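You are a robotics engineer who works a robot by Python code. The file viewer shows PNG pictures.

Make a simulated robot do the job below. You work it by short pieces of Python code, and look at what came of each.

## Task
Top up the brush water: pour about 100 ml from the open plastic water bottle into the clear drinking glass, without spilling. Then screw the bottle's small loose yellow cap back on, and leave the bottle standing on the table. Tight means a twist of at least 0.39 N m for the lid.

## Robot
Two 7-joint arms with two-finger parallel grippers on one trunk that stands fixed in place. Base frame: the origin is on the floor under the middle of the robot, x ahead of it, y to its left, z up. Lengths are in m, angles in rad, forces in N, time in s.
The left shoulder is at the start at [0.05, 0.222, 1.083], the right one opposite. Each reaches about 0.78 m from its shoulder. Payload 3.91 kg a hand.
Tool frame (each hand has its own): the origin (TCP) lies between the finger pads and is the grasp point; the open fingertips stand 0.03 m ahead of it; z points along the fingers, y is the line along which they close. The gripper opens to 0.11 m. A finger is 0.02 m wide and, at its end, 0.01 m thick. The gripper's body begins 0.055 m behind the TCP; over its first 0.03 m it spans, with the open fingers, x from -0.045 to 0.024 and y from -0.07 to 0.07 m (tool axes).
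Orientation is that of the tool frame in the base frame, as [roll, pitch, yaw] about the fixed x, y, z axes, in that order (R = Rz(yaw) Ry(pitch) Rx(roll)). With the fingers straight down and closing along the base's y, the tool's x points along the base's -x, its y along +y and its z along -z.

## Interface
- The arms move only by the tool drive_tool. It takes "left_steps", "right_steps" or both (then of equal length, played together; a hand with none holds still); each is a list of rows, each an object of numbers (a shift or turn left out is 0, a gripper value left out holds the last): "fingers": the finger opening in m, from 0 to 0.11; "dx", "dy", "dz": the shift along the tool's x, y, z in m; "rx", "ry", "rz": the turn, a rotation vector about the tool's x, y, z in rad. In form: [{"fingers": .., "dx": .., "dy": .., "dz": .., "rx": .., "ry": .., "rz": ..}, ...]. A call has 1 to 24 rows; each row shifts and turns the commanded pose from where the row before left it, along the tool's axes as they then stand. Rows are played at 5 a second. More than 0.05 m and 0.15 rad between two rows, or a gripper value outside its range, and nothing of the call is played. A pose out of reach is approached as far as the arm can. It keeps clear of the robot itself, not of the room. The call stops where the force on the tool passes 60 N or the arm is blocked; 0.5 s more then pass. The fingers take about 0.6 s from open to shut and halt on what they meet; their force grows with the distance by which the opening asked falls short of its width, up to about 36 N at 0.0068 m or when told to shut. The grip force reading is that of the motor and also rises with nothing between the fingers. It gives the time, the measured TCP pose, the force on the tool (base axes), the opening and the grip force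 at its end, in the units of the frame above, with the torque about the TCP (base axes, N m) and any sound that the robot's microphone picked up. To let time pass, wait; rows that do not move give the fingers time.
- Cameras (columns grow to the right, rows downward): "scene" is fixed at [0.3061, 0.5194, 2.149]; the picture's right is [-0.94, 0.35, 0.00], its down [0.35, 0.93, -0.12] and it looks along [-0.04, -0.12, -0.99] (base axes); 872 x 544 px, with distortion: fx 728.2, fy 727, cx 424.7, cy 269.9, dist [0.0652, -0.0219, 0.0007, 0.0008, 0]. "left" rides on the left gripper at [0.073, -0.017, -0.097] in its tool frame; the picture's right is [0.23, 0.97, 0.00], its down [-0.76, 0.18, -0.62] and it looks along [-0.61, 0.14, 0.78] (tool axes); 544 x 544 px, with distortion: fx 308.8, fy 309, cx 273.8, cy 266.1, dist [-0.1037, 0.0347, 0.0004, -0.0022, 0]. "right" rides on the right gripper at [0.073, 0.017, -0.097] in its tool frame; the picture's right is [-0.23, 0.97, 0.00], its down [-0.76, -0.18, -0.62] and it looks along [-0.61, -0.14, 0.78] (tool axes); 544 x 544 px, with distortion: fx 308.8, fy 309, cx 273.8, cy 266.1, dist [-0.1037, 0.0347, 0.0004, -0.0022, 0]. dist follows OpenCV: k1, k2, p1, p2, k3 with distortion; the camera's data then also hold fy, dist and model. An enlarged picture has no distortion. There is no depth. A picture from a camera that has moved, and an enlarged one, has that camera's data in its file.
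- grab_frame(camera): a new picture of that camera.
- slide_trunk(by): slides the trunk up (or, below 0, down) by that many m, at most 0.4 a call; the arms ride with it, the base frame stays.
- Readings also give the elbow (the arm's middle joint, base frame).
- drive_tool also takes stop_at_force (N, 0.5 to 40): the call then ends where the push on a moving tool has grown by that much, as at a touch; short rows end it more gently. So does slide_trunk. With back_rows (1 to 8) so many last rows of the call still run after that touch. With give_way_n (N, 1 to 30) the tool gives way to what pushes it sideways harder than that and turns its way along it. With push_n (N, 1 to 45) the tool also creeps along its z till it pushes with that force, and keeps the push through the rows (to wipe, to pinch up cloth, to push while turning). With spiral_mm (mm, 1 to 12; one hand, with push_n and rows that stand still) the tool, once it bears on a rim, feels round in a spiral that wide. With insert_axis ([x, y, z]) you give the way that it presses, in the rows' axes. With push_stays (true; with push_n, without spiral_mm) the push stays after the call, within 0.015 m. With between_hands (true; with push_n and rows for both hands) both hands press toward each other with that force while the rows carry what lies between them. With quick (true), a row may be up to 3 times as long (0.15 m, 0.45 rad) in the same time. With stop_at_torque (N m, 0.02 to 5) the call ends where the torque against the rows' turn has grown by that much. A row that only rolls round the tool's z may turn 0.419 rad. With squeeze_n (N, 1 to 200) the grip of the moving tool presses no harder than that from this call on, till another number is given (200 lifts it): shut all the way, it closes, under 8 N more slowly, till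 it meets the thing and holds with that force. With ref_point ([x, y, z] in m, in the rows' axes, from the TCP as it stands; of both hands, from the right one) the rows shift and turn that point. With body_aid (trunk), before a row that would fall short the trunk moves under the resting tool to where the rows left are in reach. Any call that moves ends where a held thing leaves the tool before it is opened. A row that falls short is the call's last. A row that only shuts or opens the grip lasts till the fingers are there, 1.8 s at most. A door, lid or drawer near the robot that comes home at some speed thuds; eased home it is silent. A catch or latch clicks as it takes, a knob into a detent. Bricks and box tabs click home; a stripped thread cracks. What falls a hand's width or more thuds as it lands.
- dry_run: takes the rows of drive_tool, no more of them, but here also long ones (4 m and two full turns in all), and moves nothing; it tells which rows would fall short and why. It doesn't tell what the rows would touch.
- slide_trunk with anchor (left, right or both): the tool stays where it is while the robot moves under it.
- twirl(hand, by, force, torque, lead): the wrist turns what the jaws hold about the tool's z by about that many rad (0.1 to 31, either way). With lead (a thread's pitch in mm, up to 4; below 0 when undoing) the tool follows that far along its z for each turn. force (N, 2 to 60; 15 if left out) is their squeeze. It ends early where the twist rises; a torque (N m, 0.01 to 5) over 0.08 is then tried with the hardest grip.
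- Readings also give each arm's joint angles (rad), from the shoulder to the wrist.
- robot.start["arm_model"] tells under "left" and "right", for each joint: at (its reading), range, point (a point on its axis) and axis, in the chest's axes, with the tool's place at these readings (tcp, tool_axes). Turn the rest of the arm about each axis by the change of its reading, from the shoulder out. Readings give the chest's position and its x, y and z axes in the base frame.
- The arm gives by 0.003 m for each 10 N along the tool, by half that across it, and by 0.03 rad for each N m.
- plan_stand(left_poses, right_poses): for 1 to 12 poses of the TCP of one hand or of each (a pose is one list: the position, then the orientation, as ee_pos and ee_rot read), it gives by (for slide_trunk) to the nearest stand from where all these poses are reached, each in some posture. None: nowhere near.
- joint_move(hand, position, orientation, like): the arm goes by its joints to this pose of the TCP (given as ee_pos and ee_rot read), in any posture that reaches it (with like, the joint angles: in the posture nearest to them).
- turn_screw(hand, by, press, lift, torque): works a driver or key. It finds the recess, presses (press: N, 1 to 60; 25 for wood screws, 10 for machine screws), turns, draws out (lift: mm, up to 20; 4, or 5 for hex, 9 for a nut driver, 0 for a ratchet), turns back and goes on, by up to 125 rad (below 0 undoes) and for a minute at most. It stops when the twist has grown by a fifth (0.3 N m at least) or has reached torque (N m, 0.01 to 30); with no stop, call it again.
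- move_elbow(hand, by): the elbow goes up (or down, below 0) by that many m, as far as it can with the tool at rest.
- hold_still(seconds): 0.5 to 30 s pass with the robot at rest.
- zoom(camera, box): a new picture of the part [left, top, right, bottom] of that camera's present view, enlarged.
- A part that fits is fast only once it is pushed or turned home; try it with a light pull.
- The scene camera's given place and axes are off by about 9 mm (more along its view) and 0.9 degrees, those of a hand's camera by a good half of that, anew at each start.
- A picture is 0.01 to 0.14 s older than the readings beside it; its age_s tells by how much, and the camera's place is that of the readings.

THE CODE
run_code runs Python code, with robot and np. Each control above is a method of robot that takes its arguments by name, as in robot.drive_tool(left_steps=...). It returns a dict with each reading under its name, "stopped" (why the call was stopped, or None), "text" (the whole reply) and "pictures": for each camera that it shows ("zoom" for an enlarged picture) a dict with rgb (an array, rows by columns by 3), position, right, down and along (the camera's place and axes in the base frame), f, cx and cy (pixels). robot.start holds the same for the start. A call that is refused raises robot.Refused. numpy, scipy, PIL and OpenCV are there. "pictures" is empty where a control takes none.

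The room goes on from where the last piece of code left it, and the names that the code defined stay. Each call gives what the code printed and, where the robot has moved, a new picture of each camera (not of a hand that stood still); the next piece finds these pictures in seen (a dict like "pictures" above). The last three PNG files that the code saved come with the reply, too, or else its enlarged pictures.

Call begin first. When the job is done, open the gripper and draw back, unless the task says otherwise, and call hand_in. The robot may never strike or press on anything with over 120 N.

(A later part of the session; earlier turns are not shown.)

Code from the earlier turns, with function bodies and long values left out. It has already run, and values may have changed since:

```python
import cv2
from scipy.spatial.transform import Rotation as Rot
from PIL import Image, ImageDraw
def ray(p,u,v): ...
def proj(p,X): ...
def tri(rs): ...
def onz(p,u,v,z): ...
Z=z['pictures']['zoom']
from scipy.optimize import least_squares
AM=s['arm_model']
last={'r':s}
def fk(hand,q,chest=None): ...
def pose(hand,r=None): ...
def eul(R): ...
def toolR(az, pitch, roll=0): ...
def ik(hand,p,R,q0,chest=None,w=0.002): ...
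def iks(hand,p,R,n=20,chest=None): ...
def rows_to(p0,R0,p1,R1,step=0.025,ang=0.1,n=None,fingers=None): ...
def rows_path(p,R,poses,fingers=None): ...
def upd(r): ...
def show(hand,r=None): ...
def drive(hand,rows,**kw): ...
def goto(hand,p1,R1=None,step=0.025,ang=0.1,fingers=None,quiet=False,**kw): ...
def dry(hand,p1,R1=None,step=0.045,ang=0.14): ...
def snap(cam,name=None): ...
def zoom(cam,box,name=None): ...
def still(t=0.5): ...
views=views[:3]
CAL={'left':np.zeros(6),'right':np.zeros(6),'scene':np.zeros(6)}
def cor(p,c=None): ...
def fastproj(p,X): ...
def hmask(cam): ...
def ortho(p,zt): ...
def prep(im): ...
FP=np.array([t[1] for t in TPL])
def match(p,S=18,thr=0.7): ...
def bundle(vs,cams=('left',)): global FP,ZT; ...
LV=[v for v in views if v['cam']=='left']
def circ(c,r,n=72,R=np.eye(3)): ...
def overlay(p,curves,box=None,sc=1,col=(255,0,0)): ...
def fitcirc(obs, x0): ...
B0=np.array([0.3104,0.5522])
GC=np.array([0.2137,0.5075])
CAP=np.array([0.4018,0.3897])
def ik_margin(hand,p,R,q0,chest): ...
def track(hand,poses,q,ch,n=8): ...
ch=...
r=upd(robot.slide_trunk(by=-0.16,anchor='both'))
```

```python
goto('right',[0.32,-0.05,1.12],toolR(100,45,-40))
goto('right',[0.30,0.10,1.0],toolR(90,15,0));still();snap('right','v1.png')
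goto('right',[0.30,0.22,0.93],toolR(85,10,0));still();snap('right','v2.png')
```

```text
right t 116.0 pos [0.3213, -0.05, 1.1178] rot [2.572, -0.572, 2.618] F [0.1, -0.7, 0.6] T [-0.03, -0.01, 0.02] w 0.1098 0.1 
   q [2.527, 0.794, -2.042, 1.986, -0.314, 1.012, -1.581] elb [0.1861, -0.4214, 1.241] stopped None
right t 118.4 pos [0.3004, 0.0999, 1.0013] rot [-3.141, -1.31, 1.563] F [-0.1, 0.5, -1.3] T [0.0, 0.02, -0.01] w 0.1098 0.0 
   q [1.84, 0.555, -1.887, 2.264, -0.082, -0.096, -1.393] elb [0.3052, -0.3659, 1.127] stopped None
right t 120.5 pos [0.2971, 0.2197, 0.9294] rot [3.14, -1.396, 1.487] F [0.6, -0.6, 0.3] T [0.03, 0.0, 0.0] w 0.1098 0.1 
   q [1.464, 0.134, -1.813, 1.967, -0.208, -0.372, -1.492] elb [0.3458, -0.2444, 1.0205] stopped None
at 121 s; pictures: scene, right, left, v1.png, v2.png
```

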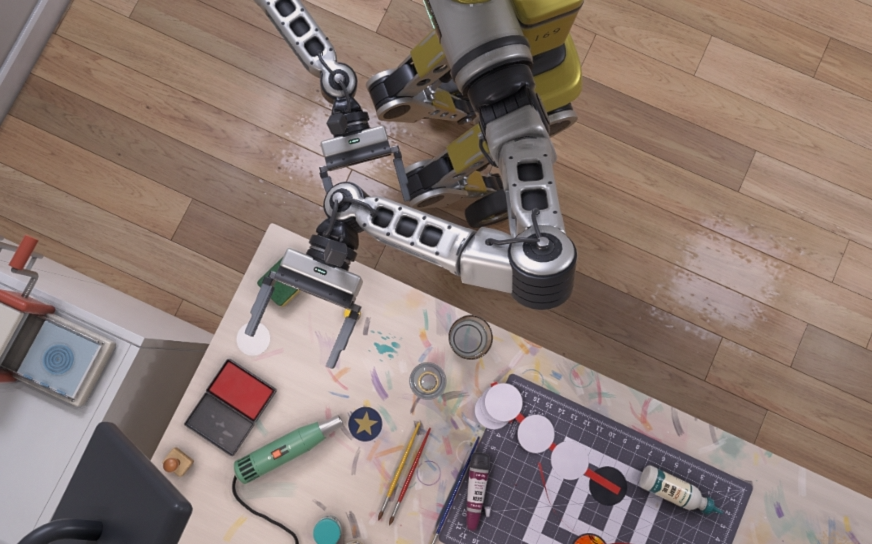

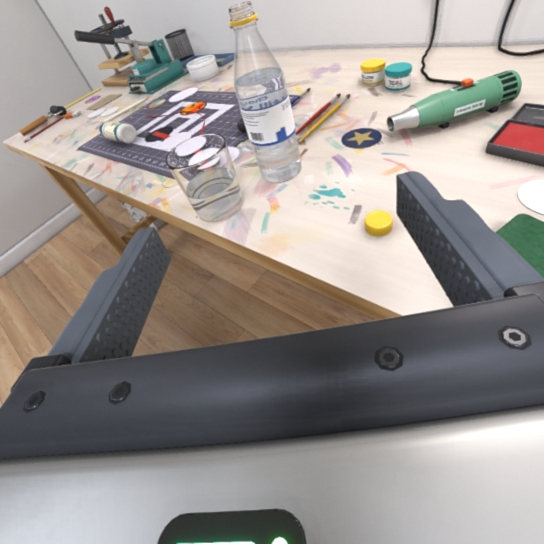

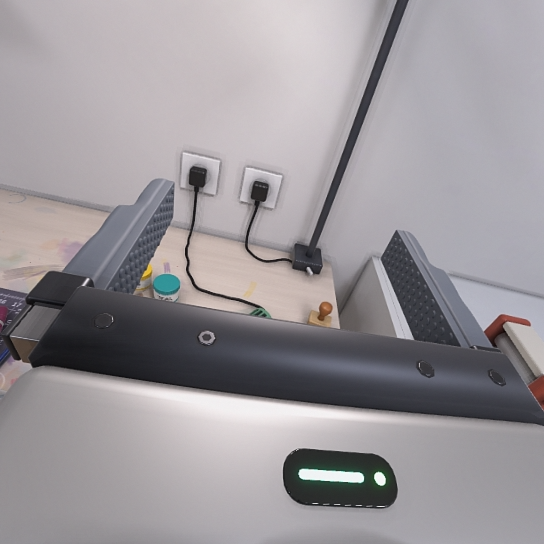

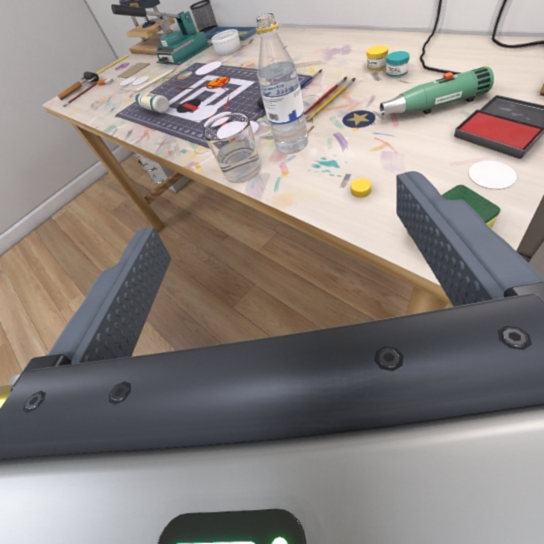

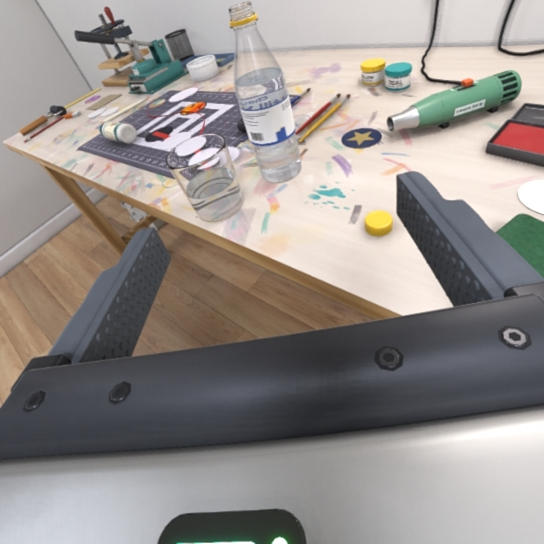

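```python
def zoomat(cam,X,half,name=None,p=None):
    p=p or snap(cam);views.pop() if views and views[-1] is p else None
    u,v=fastproj(cor(p),np.array(X,float));Wd,Ht=p['rgb'].shape[1],p['rgb'].shape[0]
    hx=half*Wd/Ht
    u=min(max(u,hx),Wd-hx);v=min(max(v,half),Ht-half)
    return zoom(cam,[u-hx,v-half,u+hx,v+half],name)
RV=[zoomat('right',[0.37,0.47,0.76],90)]
for p,R in [([0.33,0.26,0.95],toolR(85,25,20)),([0.36,0.25,0.96],toolR(95,35,-25)),([0.24,0.24,0.95],toolR(75,25,-30)),([0.24,0.22,0.90],toolR(80,5,10))]:
    goto('right',p,R);still();RV.append(zoomat('right',[0.37,0.47,0.76],100));RV.append(snap('right'))
bundle(LV+RV+[Z],('left','right','scene'));bundle(LV+RV+[Z],('left','right','scene'))
```

```text
right t 122.4 pos [0.3319, 0.259, 0.9505] rot [-2.503, -1.014, 0.771] F [0.5, 0.2, -0.4] T [0.0, -0.05, 0.0] w 0.1098 0.0 
   q [1.892, -0.089, -1.941, 1.728, 0.391, -0.188, -1.237] elb [0.3339, -0.1767, 1.1456] stopped None
right t 125.1 pos [0.361, 0.2507, 0.9598] rot [2.591, -0.837, 2.346] F [0.6, -0.1, 0.0] T [0.0, 0.01, 0.02] w 0.1098 0.0 
   q [2.075, -0.157, -2.073, 1.513, 0.026, 0.262, -1.573] elb [0.3125, -0.1601, 1.1903] stopped None
right t 127.0 pos [0.2398, 0.2408, 0.9518] rot [2.326, -0.905, 2.252] F [-0.1, 0.1, 0.6] T [0.01, 0.03, 0.02] w 0.1098 0.0 
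   q [2.175, -0.25, -1.958, 2.077, 0.187, -0.682, -1.489] elb [0.2893, -0.1297, 1.2137] stopped None
right t 129.5 pos [0.2399, 0.2186, 0.8981] rot [-2.049, -1.379, 0.289] F [0.4, -0.2, -0.5] T [0.0, 0.0, -0.01] w 0.1098 0.0 
   q [1.363, 0.023, -1.972, 2.077, -0.517, -0.759, -1.141] elb [0.3383, -0.2111, 0.9917] stopped None
[13, 11, 13, 13, 12, 9, 12, 12, 10, 11, 12, 12, 12, 12, 12, 10, 11, 14]
rms 0.7458237028494623 zt 0.7605364232603595 {'left': array([-0.0043,  0.0014, -0.0083, -0.0005, -0.0083, -0.0055]), 'right': array([-0.0008, -0.0057, -0.0022, -0.0204, -0.0031,  0.0084]), 'scene': array([ 0.0002, -0.0001,  0.0008,  0.001 ,  0.0009,  0.0001])} sd [0.0005 0.0005 0.0004 0.0011 0.0011 0.0013 0.0009 0.0009 0.0007 0.0021
 0.0021 0.0013 0.0046 0.0046 0.0038 0.0034 0.0033 0.0037 0.0002 0.0002
 0.0002]
[13, 11, 13, 13, 12, 9, 12, 13, 11, 12, 12, 13, 13, 13, 12, 10, 12, 14]
rms 0.773590171875794 zt 0.7602767735470046 {'left': array([-0.0044,  0.0012, -0.0086, -0.001 , -0.0083, -0.005 ]), 'right': array([-0.0007, -0.006 , -0.0027, -0.0215, -0.0037,  0.0088]), 'scene': array([ 0.0003, -0.0002, -0.0005,  0.001 ,  0.0009,  0.0004])} sd [0.0005 0.0005 0.0004 0.0011 0.0011 0.0013 0.0009 0.0009 0.0007 0.0021
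 0.0021 0.0013 0.0046 0.0046 0.0038 0.0033 0.0033 0.0037 0.0002 0.0002
 0.0002]
at 130 s; pictures: scene, right, 090_zoom.png, 095_zoom.png, 100_zoom.png
```

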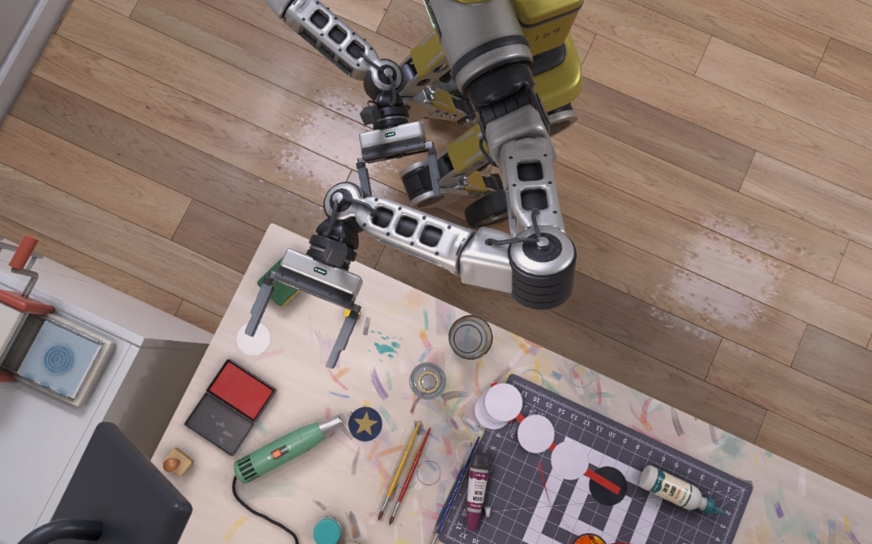

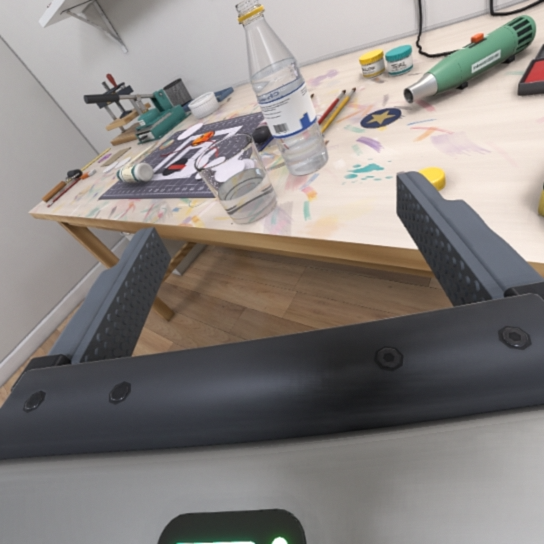

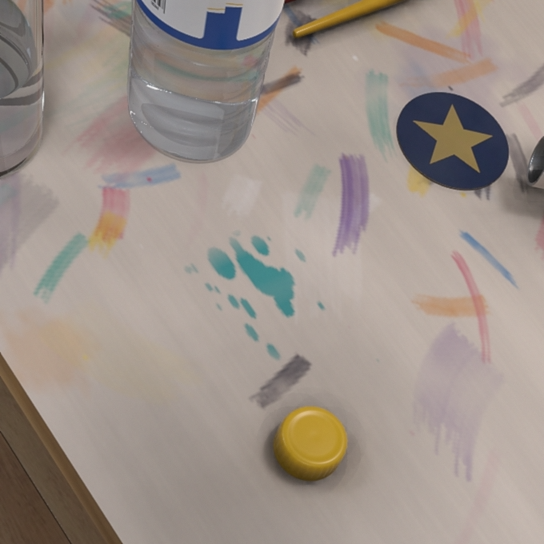

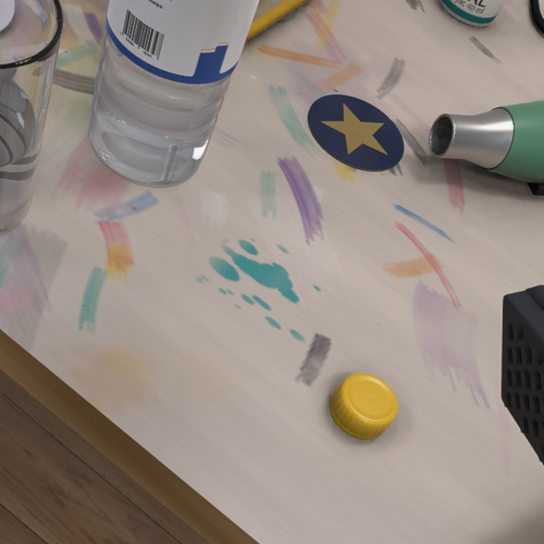

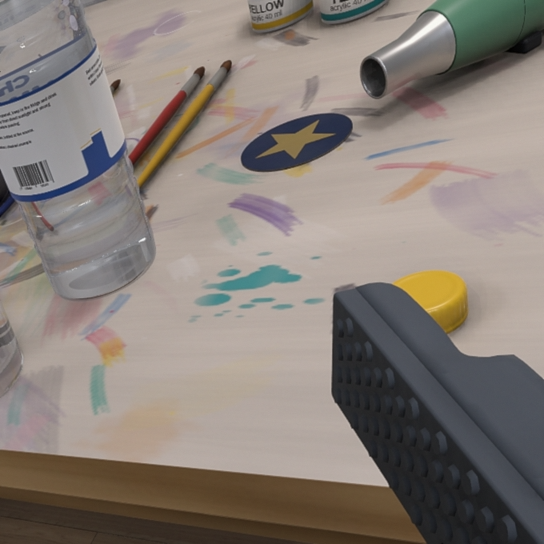

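```python
bundle(LV);bundle(LV)
def fitcam(cam,vs):
    obs=[(p,match(p)) for p in vs]
    def f(c,per=False):
        r=[((fastproj(cor(p,c),FP[[m[0] for m in ms]])-np.array([m[1] for m in ms]))*min(1,500/p['f'])) for p,ms in obs if ms]
        if per: return r
        return np.concatenate([x.ravel() for x in r]+[c/np.array([.005]*3+[.009]*3)*0.7])
    o=least_squares(f,CAL[cam],x_scale=0.01,loss='soft_l1');CAL[cam]=o.x
    print(cam,o.x,[(x.mean(0).round(1).tolist(),round(float(x.std(0).mean()),2)) for x in f(o.x,True)])
fitcam('right',RV);fitcam('scene',[Z])
goto('right',[0.25,0.24,0.82],toolR(90,-18,0));still()
p=snap('right')
SB=zoomat('right',[*B0,0.875],85,'a.png');SG=zoomat('right',[*GC,0.81],50,'b.png');SN=zoomat('right',[*B0,0.955],45,'c.png')
print(cor(p)['position'])
```

```text
[13, 11, 13, 13, 12, 9, 12, 13]
rms 0.39293201432470964 zt 0.7603007204667804 {'left': array([-0.0038,  0.0025, -0.007 ,  0.0019, -0.0065, -0.0129])} sd [0.0006 0.0007 0.0005 0.0011 0.0013 0.0017 0.0007 0.0003 0.0003]
[13, 11, 13, 13, 12, 9, 12, 12]
rms 0.3953894547366232 zt 0.7602576874489636 {'left': array([-0.0039,  0.0025, -0.0072,  0.0019, -0.0065, -0.0126])} sd [0.0006 0.0006 0.0005 0.0011 0.0013 0.0016 0.0007 0.0003 0.0003]
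right [ 0.002  -0.0052 -0.0004 -0.019  -0.008   0.0008] [([-0.6, -1.3], 0.37), ([-0.7, -0.4], 0.51), ([-0.1, -0.0], 0.28), ([-0.2, -1.3], 0.77), ([0.3, -0.7], 0.29), ([-0.1, 1.1], 0.7), ([0.2, 0.9], 0.4), ([0.8, 1.5], 0.46), ([0.7, 1.1], 0.33)]
scene [ 0.0001 -0.0001  0.0011  0.0012  0.0005 -0.0065] [([-0.0, 0.0], 0.18)]
right t 131.5 pos [0.2494, 0.2407, 0.8193] rot [-0.002, -1.253, -1.564] F [-0.4, -0.2, 0.2] T [0.0, -0.03, -0.01] w 0.1098 0.1 
   q [0.993, -0.031, -2.054, 1.492, -1.861, -0.778, -0.297] elb [0.296, -0.1954, 0.8868] stopped None
[0.2706 0.1255 0.8617]
at 132 s; pictures: scene, right, a.png, b.png, c.png
```

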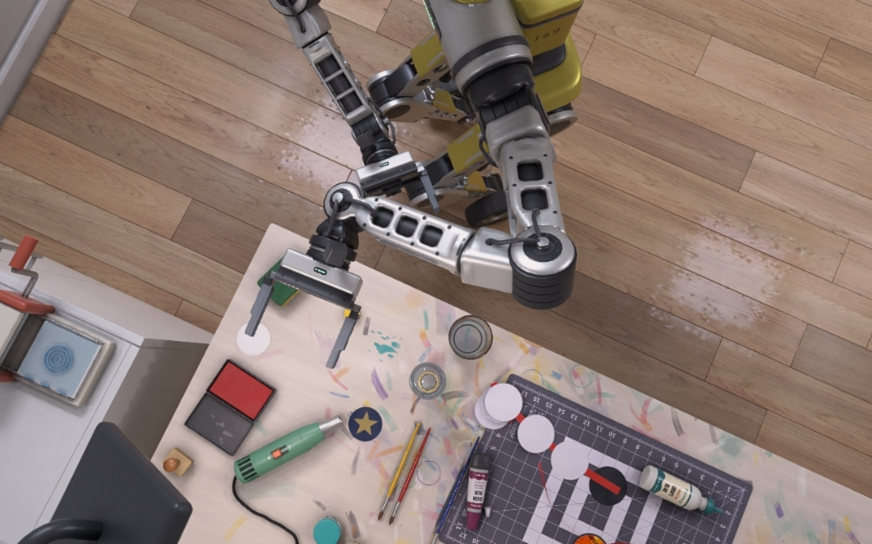

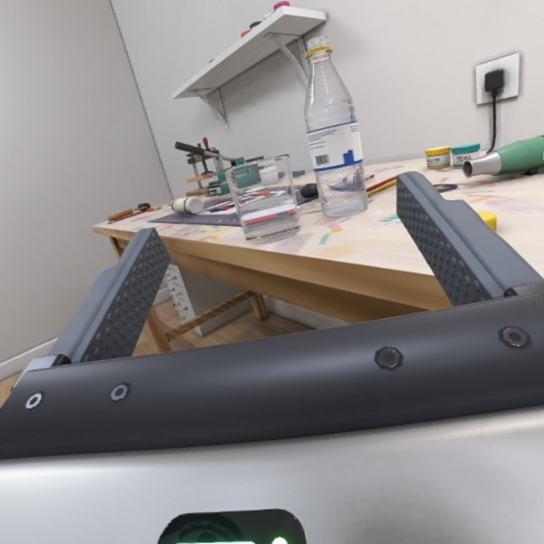

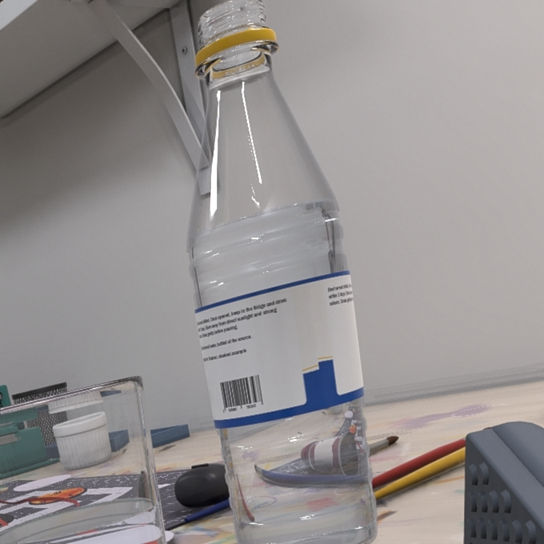

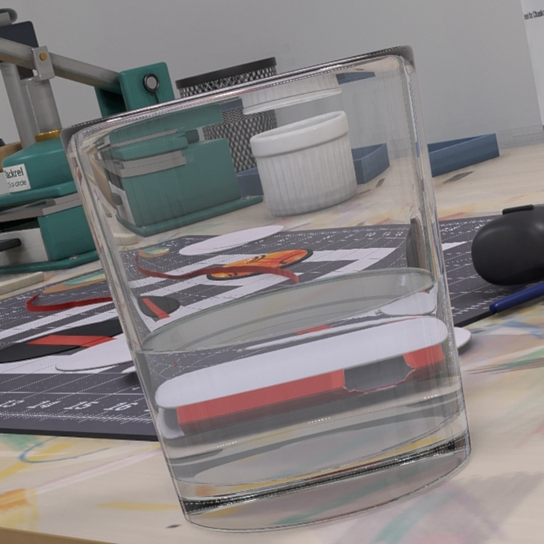

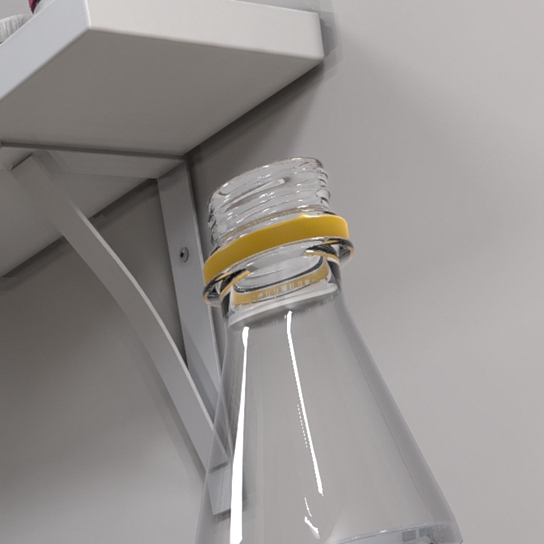

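```python
def side(p,xy,z0,z1,hw,ppm=4,grid=10,n=None):
    pc=cor(p);d=np.array([xy[0],xy[1]])-pc['position'][:2];d/=np.linalg.norm(d)
    e=np.array([d[1],-d[0],0]) if n is None else np.array(n)
    U,V=np.meshgrid(np.arange(-hw,hw,0.001/ppm),np.arange(z1,z0,-0.001/ppm))
    X=np.array([xy[0],xy[1],0])+U[...,None]*e+V[...,None]*np.array([0,0,1])
    uv=fastproj(pc,X).astype(np.float32)
    im=Image.fromarray(cv2.remap(p['rgb'],uv[...,0],uv[...,1],cv2.INTER_CUBIC));dr=ImageDraw.Draw(im)
    for zz in range(int(np.ceil(z0*1000/grid)*grid),int(z1*1000)+1,grid):
        y=(z1*1000-zz)*ppm;dr.line([0,y,14,y],fill=(255,0,0));dr.text((16,y-5),str(zz),fill=(255,0,0));dr.line([im.size[0]-14,y,im.size[0],y],fill=(255,0,0))
        for uu in range(-int(hw*1000//grid*grid),int(hw*1000)+1,grid):
            x=(hw*1000+uu)*ppm;dr.ellipse([x-1,y-1,x+1,y+1],fill=(255,0,0) if uu else (0,0,255))
    return im
side(SB,B0,0.755,0.985,0.05).save('a.png');side(SG,GC,0.75,0.865,0.055,7).save('b.png');side(SN,B0,0.90,0.985,0.04,9).save('c.png')
```

```text
at 132 s; pictures: a.png, b.png, c.png
```

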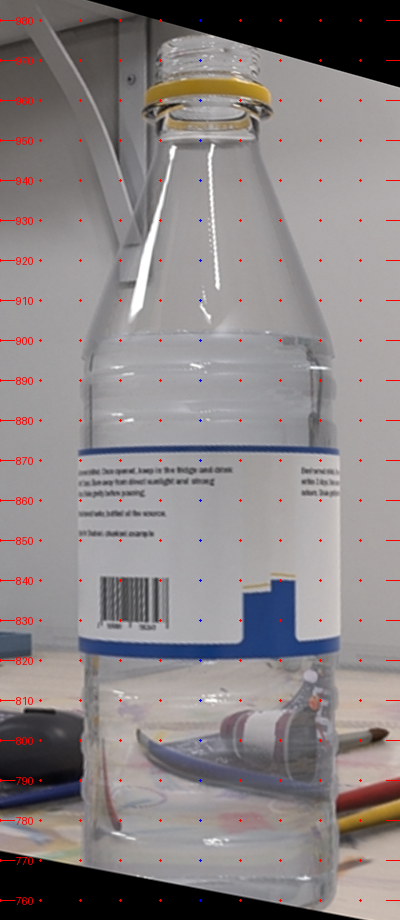

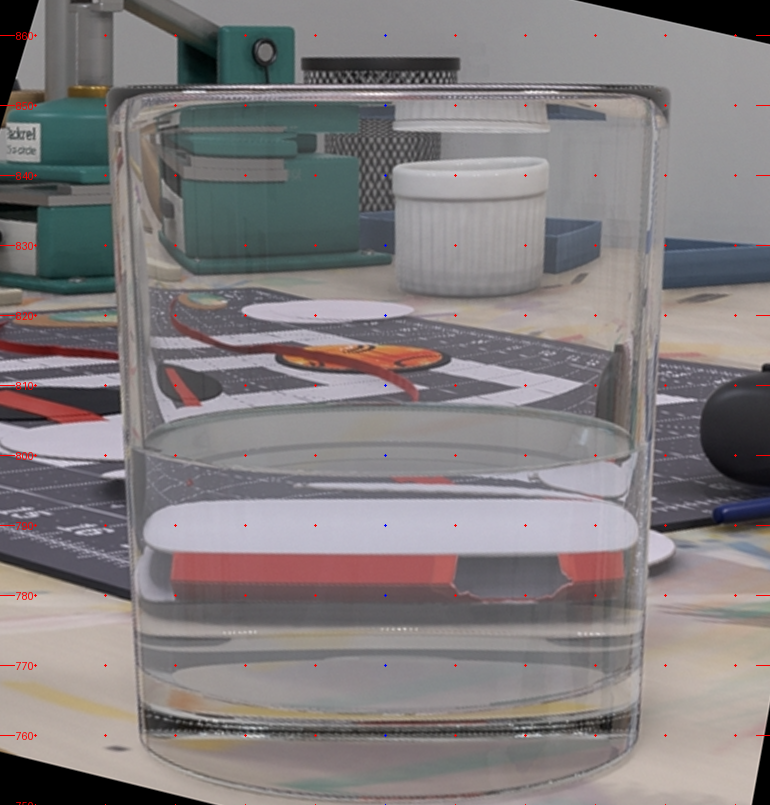

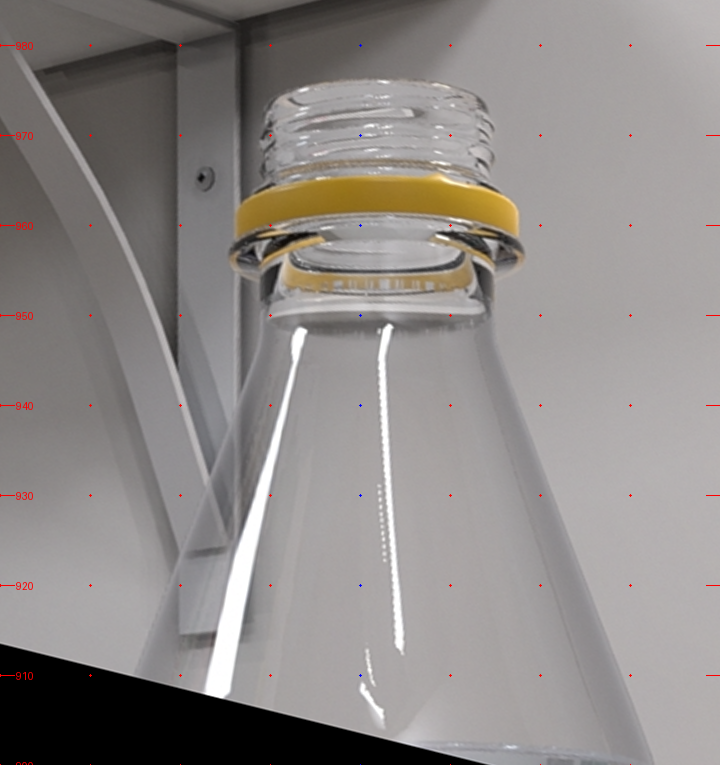

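```python
B0=np.array([0.3118,0.5522]);BZ=0.973
dry('left',[0.42,0.39,1.03],toolR(135,90))
goto('left',[0.43,0.39,1.06],toolR(135,90))
goto('left',[*CAP,0.87],toolR(180,90));still()
C1=zoomat('left',[*CAP,0.775],50,'a.png')
C2=zoomat('right',[*CAP,0.79],60,'b.png')
```

```text
every row is in reach
left t 136.6 pos [0.4305, 0.3907, 1.0595] rot [-3.141, 0.001, 2.358] F [0.4, -0.2, 0.0] T [0.0, 0.03, 0.01] w 0.11 0.1 
   q [-0.623, 2.124, 0.869, 1.489, 2.005, -1.759, -0.443] elb [0.1582, 0.468, 1.1875] stopped None
left t 138.5 pos [0.3994, 0.3912, 0.8689] rot [3.137, -0.007, 3.139] F [-0.2, -0.1, 0.1] T [0.0, 0.01, -0.02] w 0.11 0.0 
   q [-0.812, 1.908, 0.658, 1.833, 1.751, -1.346, 0.464] elb [0.1442, 0.4984, 1.1216] stopped None
at 139 s; pictures: scene, left, a.png, b.png
```

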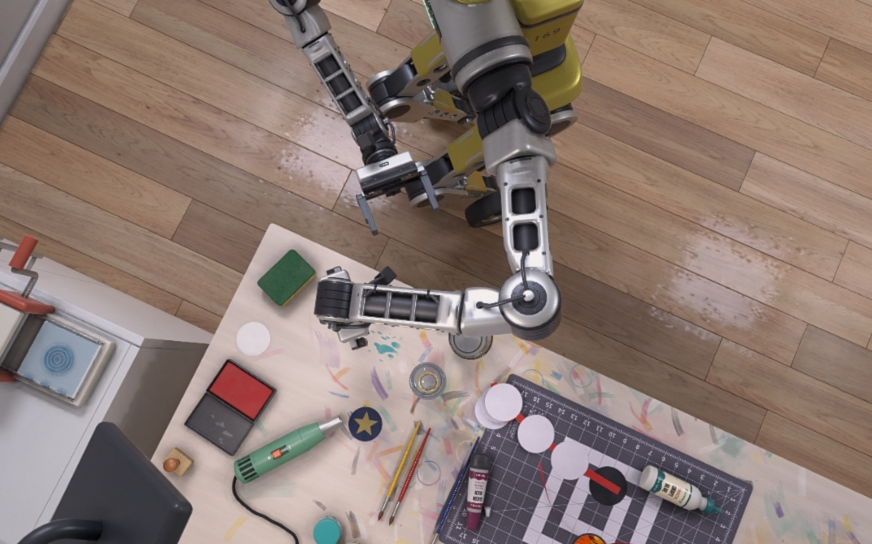

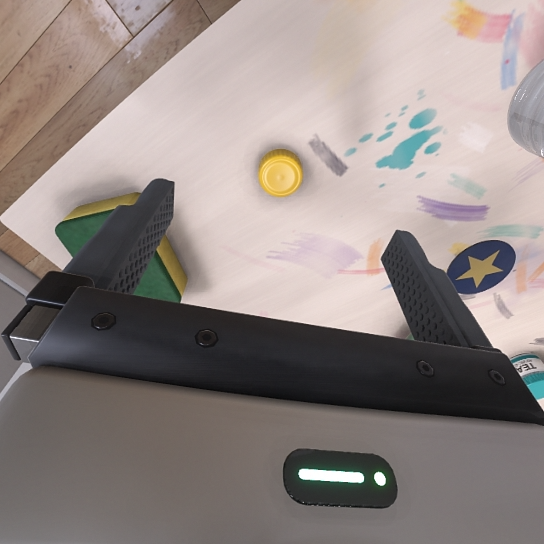

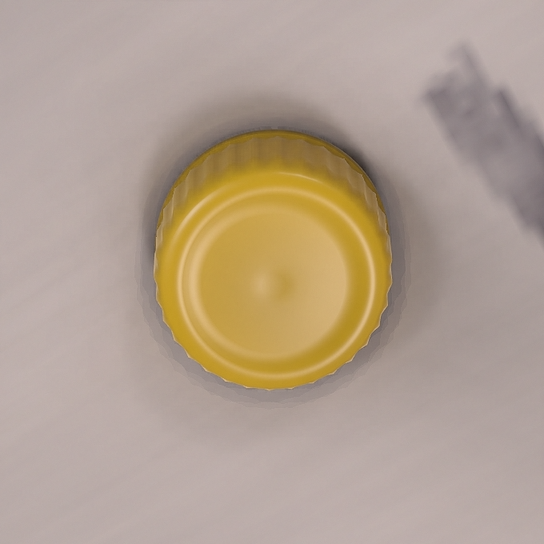

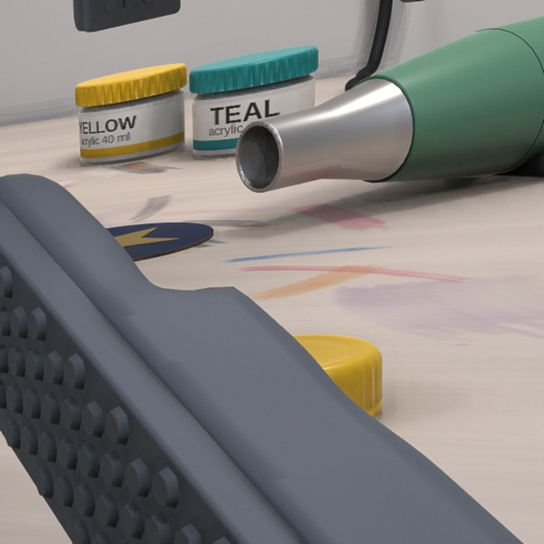

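```python
goto('right',[0.27,0.21,0.79],toolR(64,-20,0));still()
C2=zoomat('right',[*CAP,0.79],45)
side(C2,CAP,0.75,0.80,0.03,12,5).save('a.png')
print(cor(C2)['position'])
for zz in(0.772,0.774,0.776): print(onz(cor(C1),272,283,zz))
```

```text
right t 140.5 pos [0.2697, 0.2095, 0.7924] rot [-0.003, -1.225, -2.021] F [0.7, -0.2, 0.2] T [-0.04, 0.05, 0.02] w 0.1098 0.1 
   q [0.682, 0.059, -1.899, 1.527, -1.674, -0.897, -0.838] elb [0.2313, -0.2214, 0.8257] stopped None
[0.2393 0.0954 0.8309]
[0.4033 0.3898 0.772 ]
[0.4025 0.3896 0.774 ]
[0.4017 0.3894 0.776 ]
at 141 s; pictures: scene, right, a.png
```

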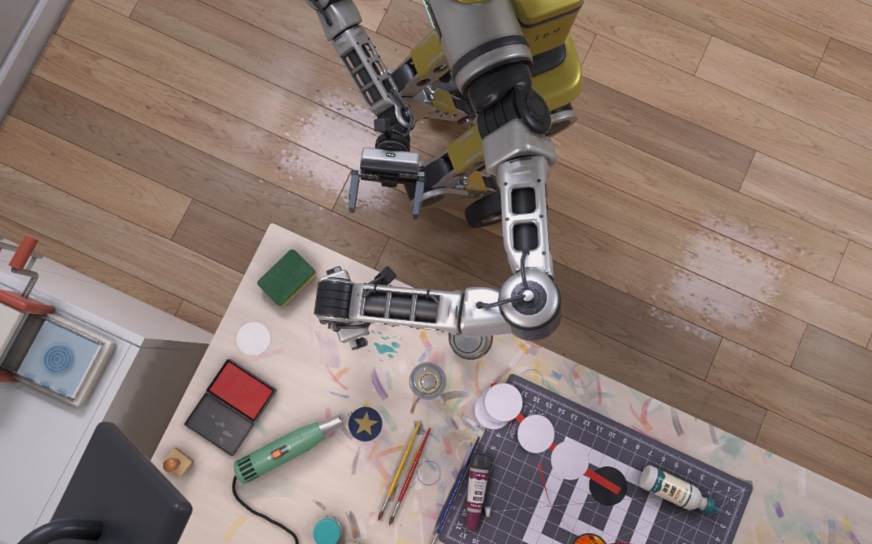

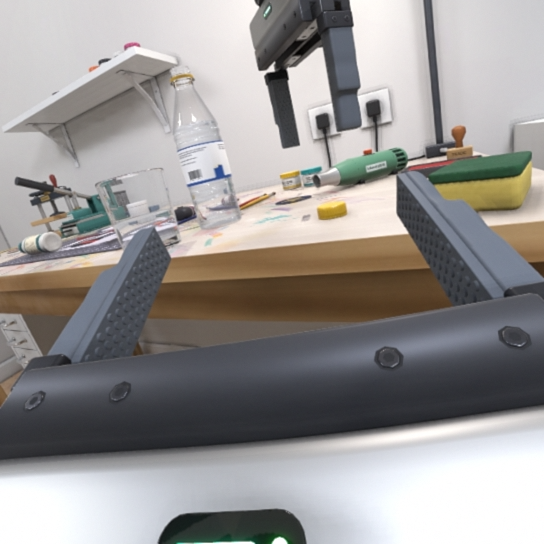

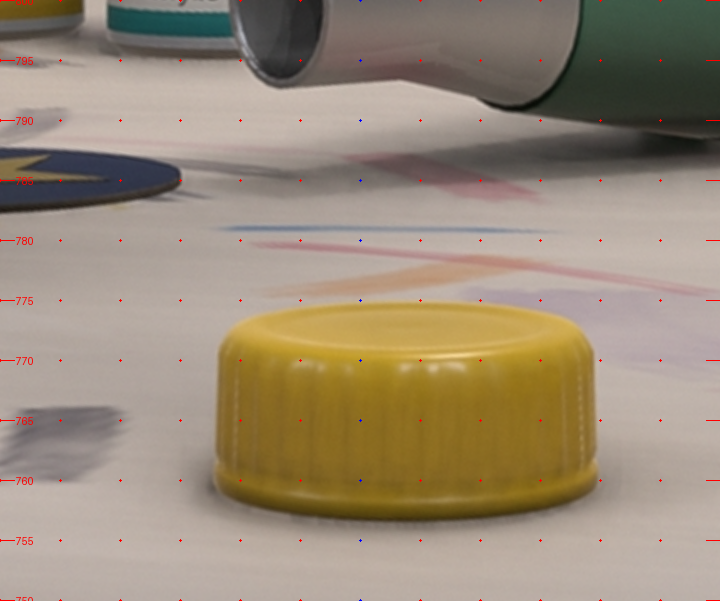

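```python
CAP=np.array([0.403,0.3897])
def fine(hand,p1,R1=None,tol=0.0006,it=3,**kw):
    for i in range(it):
        goto(hand,p1,R1,quiet=True,**kw);still()
        p,R=pose(hand)
        if np.linalg.norm(p-p1)<tol and (R1 is None or Rot.from_matrix(R.T@R1).magnitude()<0.005):break
    show(hand)
goto('left',[*CAP,0.83],toolR(155,90),fingers=0.05)
fine('left',np.array([*CAP,0.797]),toolR(155,90),step=0.01)
C2=zoomat('right',[*CAP,0.79],45)
side(C2,CAP,0.75,0.82,0.05,8,5).save('a.png')
C1=zoomat('left',[*CAP,0.773],80);overlay(C1,[circ([*CAP,0.772],0.0158),[*pose('left')[0][:2],0.773]]).save('b.png')
```

```text
left t 142.3 pos [0.4044, 0.3889, 0.8309] rot [3.141, 0.003, 2.708] F [0.1, 0.1, -0.8] T [0.0, -0.01, -0.03] w 0.0495 0.0 
   q [-0.881, 1.957, 0.59, 1.815, 1.737, -1.197, 0.042] elb [0.1565, 0.4955, 1.1233] stopped None
left t 146.0 pos [0.4034, 0.3899, 0.7959] rot [-3.134, 0.003, 2.71] F [-0.1, 0.5, -0.4] T [0.03, -0.01, -0.01] w 0.0495 0.2 
   q [-0.949, 1.998, 0.52, 1.785, 1.742, -1.061, 0.031] elb [0.1673, 0.4887, 1.1265] stopped None
at 146 s; pictures: scene, left, a.png, b.png
```

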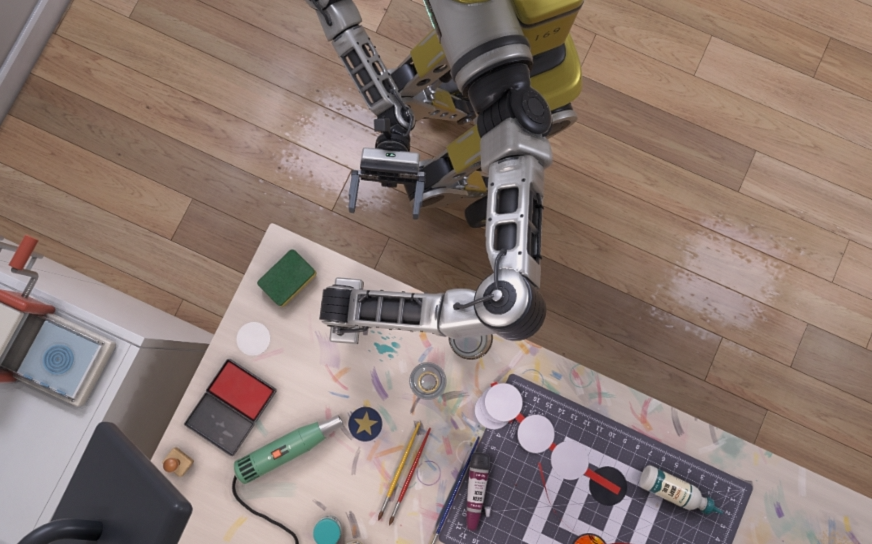

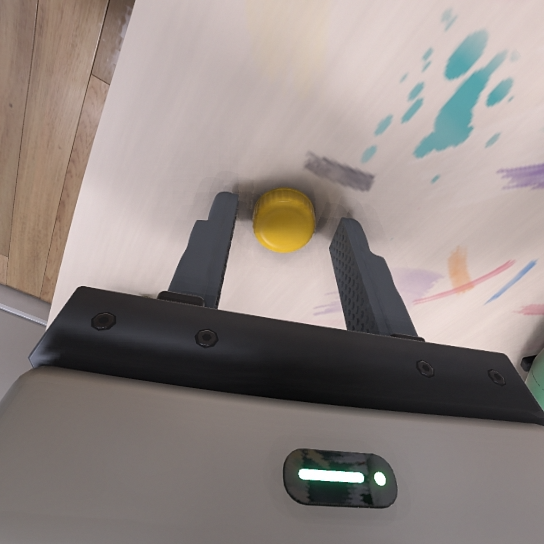

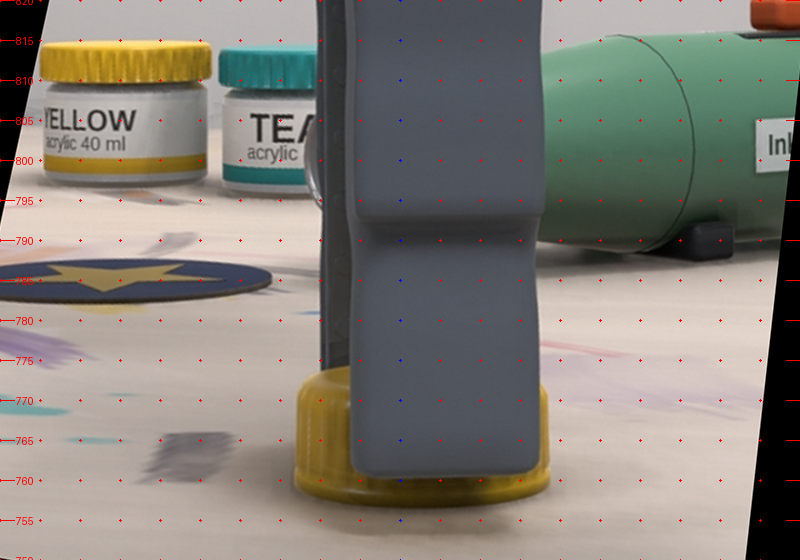

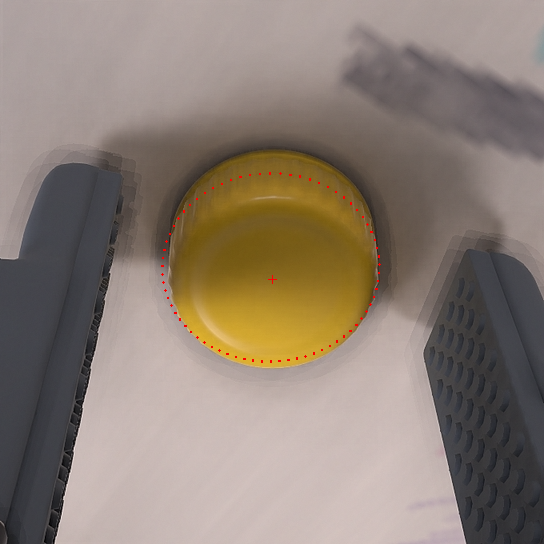

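```python
r=drive('left',[dict(dz=0.002),dict(dz=0.0018),{}],stop_at_force=4);show('left')
r=drive('left',[dict(fingers=0.0)],squeeze_n=15);show('left')
still();zgrip=pose('left')[0][2]
r=drive('left',[dict(dz=-0.01),dict(dz=-0.015)]);still();show('left')
C1=zoomat('left',pose('left')[0]+[0,0,-0.02],80,'a.png')
C2=zoomat('right',[*CAP,0.79],45,'b.png')
```

```text
left t 146.8 pos [0.4036, 0.3907, 0.7943] rot [-3.134, 0.004, 2.708] F [1.3, 0.9, 0.8] T [0.01, 0.02, 0.0] w 0.0495 0.1 
   q [-0.96, 2.004, 0.518, 1.782, 1.74, -1.049, 0.033] elb [0.1734, 0.4856, 1.1227] stopped None
left t 148.3 pos [0.4036, 0.3908, 0.7943] rot [-3.134, 0.004, 2.708] F [0.1, 0.4, 0.0] T [-0.01, -0.02, 0.01] w 0.0309 14.2 
   q [-0.96, 2.004, 0.518, 1.782, 1.74, -1.049, 0.033] elb [0.1734, 0.4856, 1.1227] stopped None
left t 150.1 pos [0.4028, 0.3905, 0.8168] rot [-3.136, 0.004, 2.708] F [0.2, -0.4, 0.2] T [0.01, 0.02, 0.0] w 0.0308 13.7 
   q [-0.887, 1.984, 0.52, 1.799, 1.756, -1.121, 0.026] elb [0.1615, 0.4921, 1.1311] stopped None
at 150 s; pictures: scene, left, a.png, b.png
```

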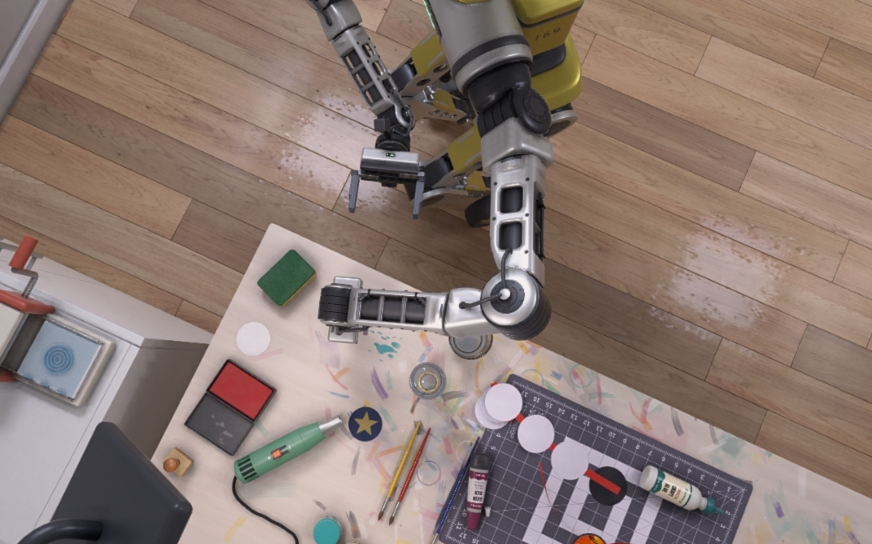

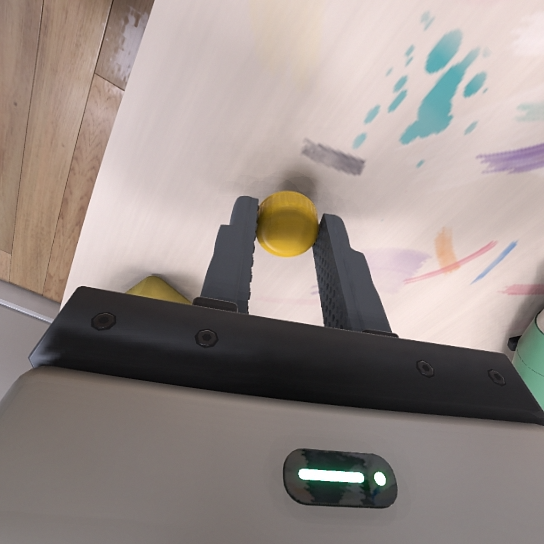

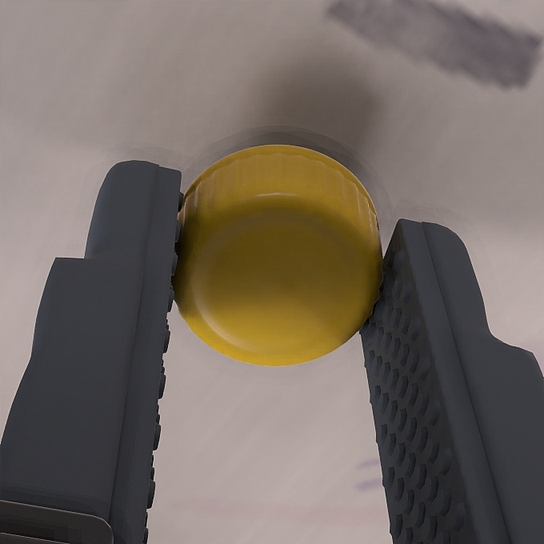

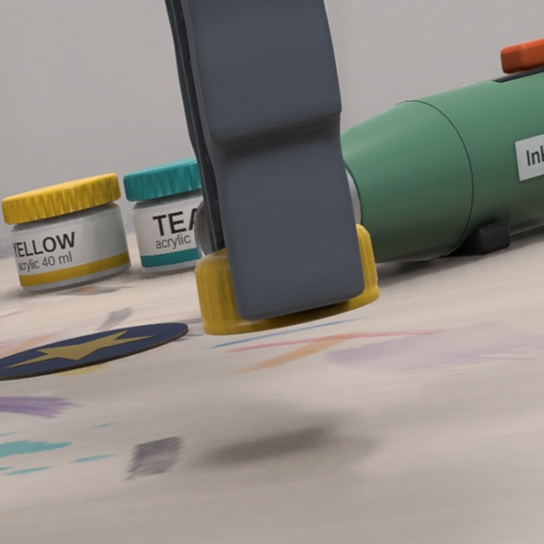

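```python
CAP2=np.array([0.44,0.465])
goto('left',[*CAP2,0.817],toolR(155,90),step=0.015)
goto('left',[*CAP2,0.800],toolR(155,90),step=0.008)
r=drive('left',[dict(dz=0.002)]*5,stop_at_force=2.5);show('left')
```

```text
left t 151.7 pos [0.4414, 0.4656, 0.8184] rot [3.14, 0.003, 2.71] F [0.3, -0.5, -0.4] T [-0.01, -0.02, -0.01] w 0.0308 13.8 
   q [-0.946, 2.049, 0.494, 1.461, 1.934, -1.115, -0.3] elb [0.1814, 0.4846, 1.1292] stopped None
left t 152.5 pos [0.4378, 0.4662, 0.8005] rot [3.14, -0.005, 2.7] F [-0.2, 0.7, -0.5] T [-0.01, -0.03, 0.01] w 0.0308 13.6 
   q [-0.997, 2.058, 0.492, 1.456, 1.93, -1.073, -0.305] elb [0.1807, 0.4812, 1.1213] stopped None
STOPPED stopped in row 5 (left hand): the force on the tool changed by as much as was asked; the commanded pose now lies on the row's line, as far along as the tool got
left t 154.2 pos [0.4404, 0.4643, 0.7925] rot [3.14, -0.005, 2.7] F [-0.4, 0.7, 0.5] T [0.01, 0.03, -0.04] w 0.0308 14.0 
   q [-1.007, 2.089, 0.449, 1.447, 1.967, -1.023, -0.316] elb [0.1888, 0.4779, 1.1282] stopped stopped in row 5 (left hand): the force on the tool changed by as much as was asked; the commanded pose now lies on the row's line, as far along as the tool got
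at 154 s; pictures: scene, left
```

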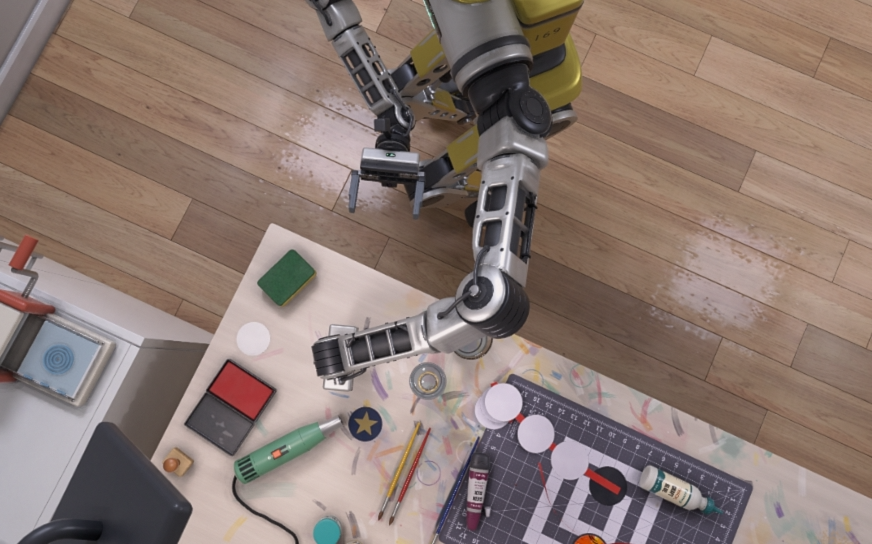

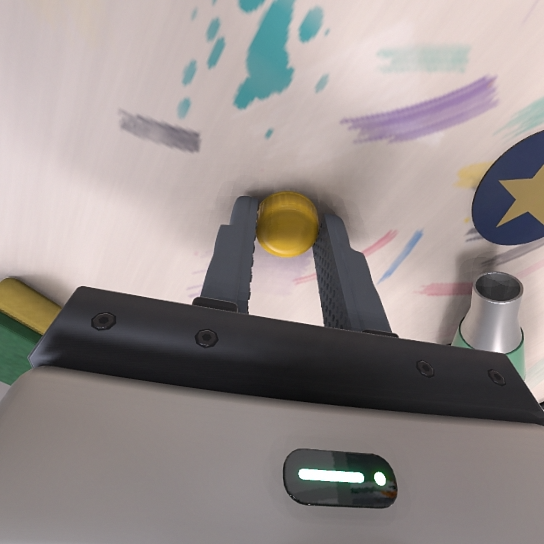

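```python
drive('left',[dict(fingers=0.05)]);
goto('left',[*CAP2,0.88],step=0.015)
# bottle model (height above base -> inner radius)
Hb=0.213
hs=np.array([0.002,0.008,0.135,0.143,0.188,0.213]);rin=np.array([0.027,0.0318,0.0318,0.0303,0.0112,0.0108]);rout=np.array([0.028,0.0327,0.0327,0.031,0.0135,0.013])
hh=np.arange(0.00225,Hb,0.0005);rr=np.interp(hh,hs,rin)
def vol(theta,head=0.0):
    t=np.radians(theta)
    # height of point (h,s), s toward the upper side: h cos t + s sin t ; lip at (Hb,-r)
    L=Hb*np.cos(t)-rin[-1]*np.sin(t)+head
    s_=np.clip((L-hh*np.cos(t))/np.sin(t),-rr,rr)
    A=rr**2*(np.pi-np.arccos(s_/rr))+s_*np.sqrt(rr**2-s_**2)
    return A.sum()*0.0005*1e6
print('V0',(np.pi*rr[hh<0.139]**2).sum()*0.0005*1e6,'full',(np.pi*rr**2).sum()*500)
for th in range(50,92,2):print(th,round(vol(th)),round(vol(th,0.003)))
for dz in(-0.1,-0.06):
  ch=[0,0,1.0818+dz]
  for az in(30,45,60,75,90):
    for pt in (15,20):
        q,e,m=ik_margin('left',np.array([0.39,0.335,0.865]),toolR(az,pt),np.array([-0.7,2.25,0.1,1.95,1.1,-1.7,-0.5]),ch)
        print(dz,az,pt,round(e,4),round(m,2),q.round(2),fk('left',q,ch)[2][3].round(2))
```

```text
left t 156.4 pos [0.4384, 0.4655, 0.8803] rot [3.14, -0.005, 2.7] F [-0.2, 0.1, -0.3] T [-0.03, -0.02, -0.02] w 0.0498 0.2 
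   q [-0.757, 2.056, 0.44, 1.484, 1.967, -1.251, -0.312] elb [0.1635, 0.4816, 1.1536] stopped None
V0 432.20582533486606 full 518.7017922270059
50 514 516
52 513 515
54 513 515
56 512 515
58 511 514
60 509 513
62 506 512
64 502 509
66 496 505
68 489 499
70 479 492
72 468 482
74 452 469
76 432 453
78 405 430
80 368 398
82 326 357
84 280 313
86 233 266
88 186 219
90 141 172
-0.1 30 15 0.0241 0.0 [-0.83  2.23  0.33  2.51  0.2  -1.69 -0.8 ] [0.2  0.45 1.09]
-0.1 30 20 0.0246 0.0 [-0.74  2.19  0.34  2.51  0.32 -1.58 -0.87] [0.18 0.46 1.1 ]
-0.1 45 15 0.0002 0.01 [-0.88  2.42  0.45  2.5   0.59 -1.89 -0.58] [0.24 0.41 1.11]
-0.1 45 20 0.0002 0.0 [-0.83  2.36  0.48  2.51  0.64 -1.81 -0.66] [0.22 0.43 1.12]
-0.1 60 15 0.0003 0.02 [-0.95  2.54  0.57  2.36  0.93 -1.98 -0.45] [0.26 0.38 1.12]
-0.1 60 20 0.0001 0.07 [-0.91  2.49  0.6   2.36  0.96 -1.91 -0.51] [0.25 0.39 1.12]
-0.1 75 15 0.0146 0.0 [-0.97  2.57  0.63  2.2   1.15 -2.01 -0.41] [0.27 0.37 1.11]
-0.1 75 20 0.0003 0.0 [-0.97  2.57  0.67  2.19  1.21 -1.99 -0.42] [0.27 0.37 1.11]
-0.1 90 15 0.0357 0.0 [-0.98  2.57  0.63  2.05  1.34 -2.01 -0.37] [0.27 0.37 1.11]
-0.1 90 20 0.0187 0.0 [-0.99  2.57  0.68  2.04  1.38 -2.01 -0.37] [0.27 0.37 1.11]
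-0.06 30 15 0.0073 0.0 [-0.97  2.31  0.26  2.51  0.11 -1.76 -0.65] [0.23 0.44 1.12]
-0.06 30 20 0.0108 0.0 [-0.9   2.25  0.28  2.51  0.19 -1.65 -0.72] [0.21 0.45 1.13]
-0.06 45 15 0.0002 0.06 [-1.04  2.48  0.43  2.45  0.52 -1.91 -0.47] [0.27 0.4  1.13]
-0.06 45 20 0.0001 0.05 [-0.98  2.42  0.45  2.46  0.56 -1.83 -0.54] [0.25 0.41 1.13]
-0.06 60 15 0.0004 0.0 [-1.1   2.57  0.56  2.31  0.86 -1.99 -0.37] [0.28 0.38 1.12]
-0.06 60 20 0.0002 0.04 [-1.05  2.52  0.58  2.32  0.89 -1.91 -0.42] [0.27 0.39 1.13]
-0.06 75 15 0.0168 0.0 [-1.11  2.57  0.63  2.16  1.08 -2.01 -0.35] [0.29 0.37 1.12]
-0.06 75 20 0.0005 0.0 [-1.12  2.57  0.69  2.15  1.13 -2.   -0.35] [0.29 0.37 1.12]
-0.06 90 15 0.0346 0.0 [-1.12  2.57  0.65  2.01  1.28 -2.01 -0.31] [0.29 0.37 1.12]
-0.06 90 20 0.0173 0.0 [-1.13  2.57  0.7   2.    1.32 -2.01 -0.31] [0.29 0.37 1.12]
at 156 s; pictures: scene, left
```

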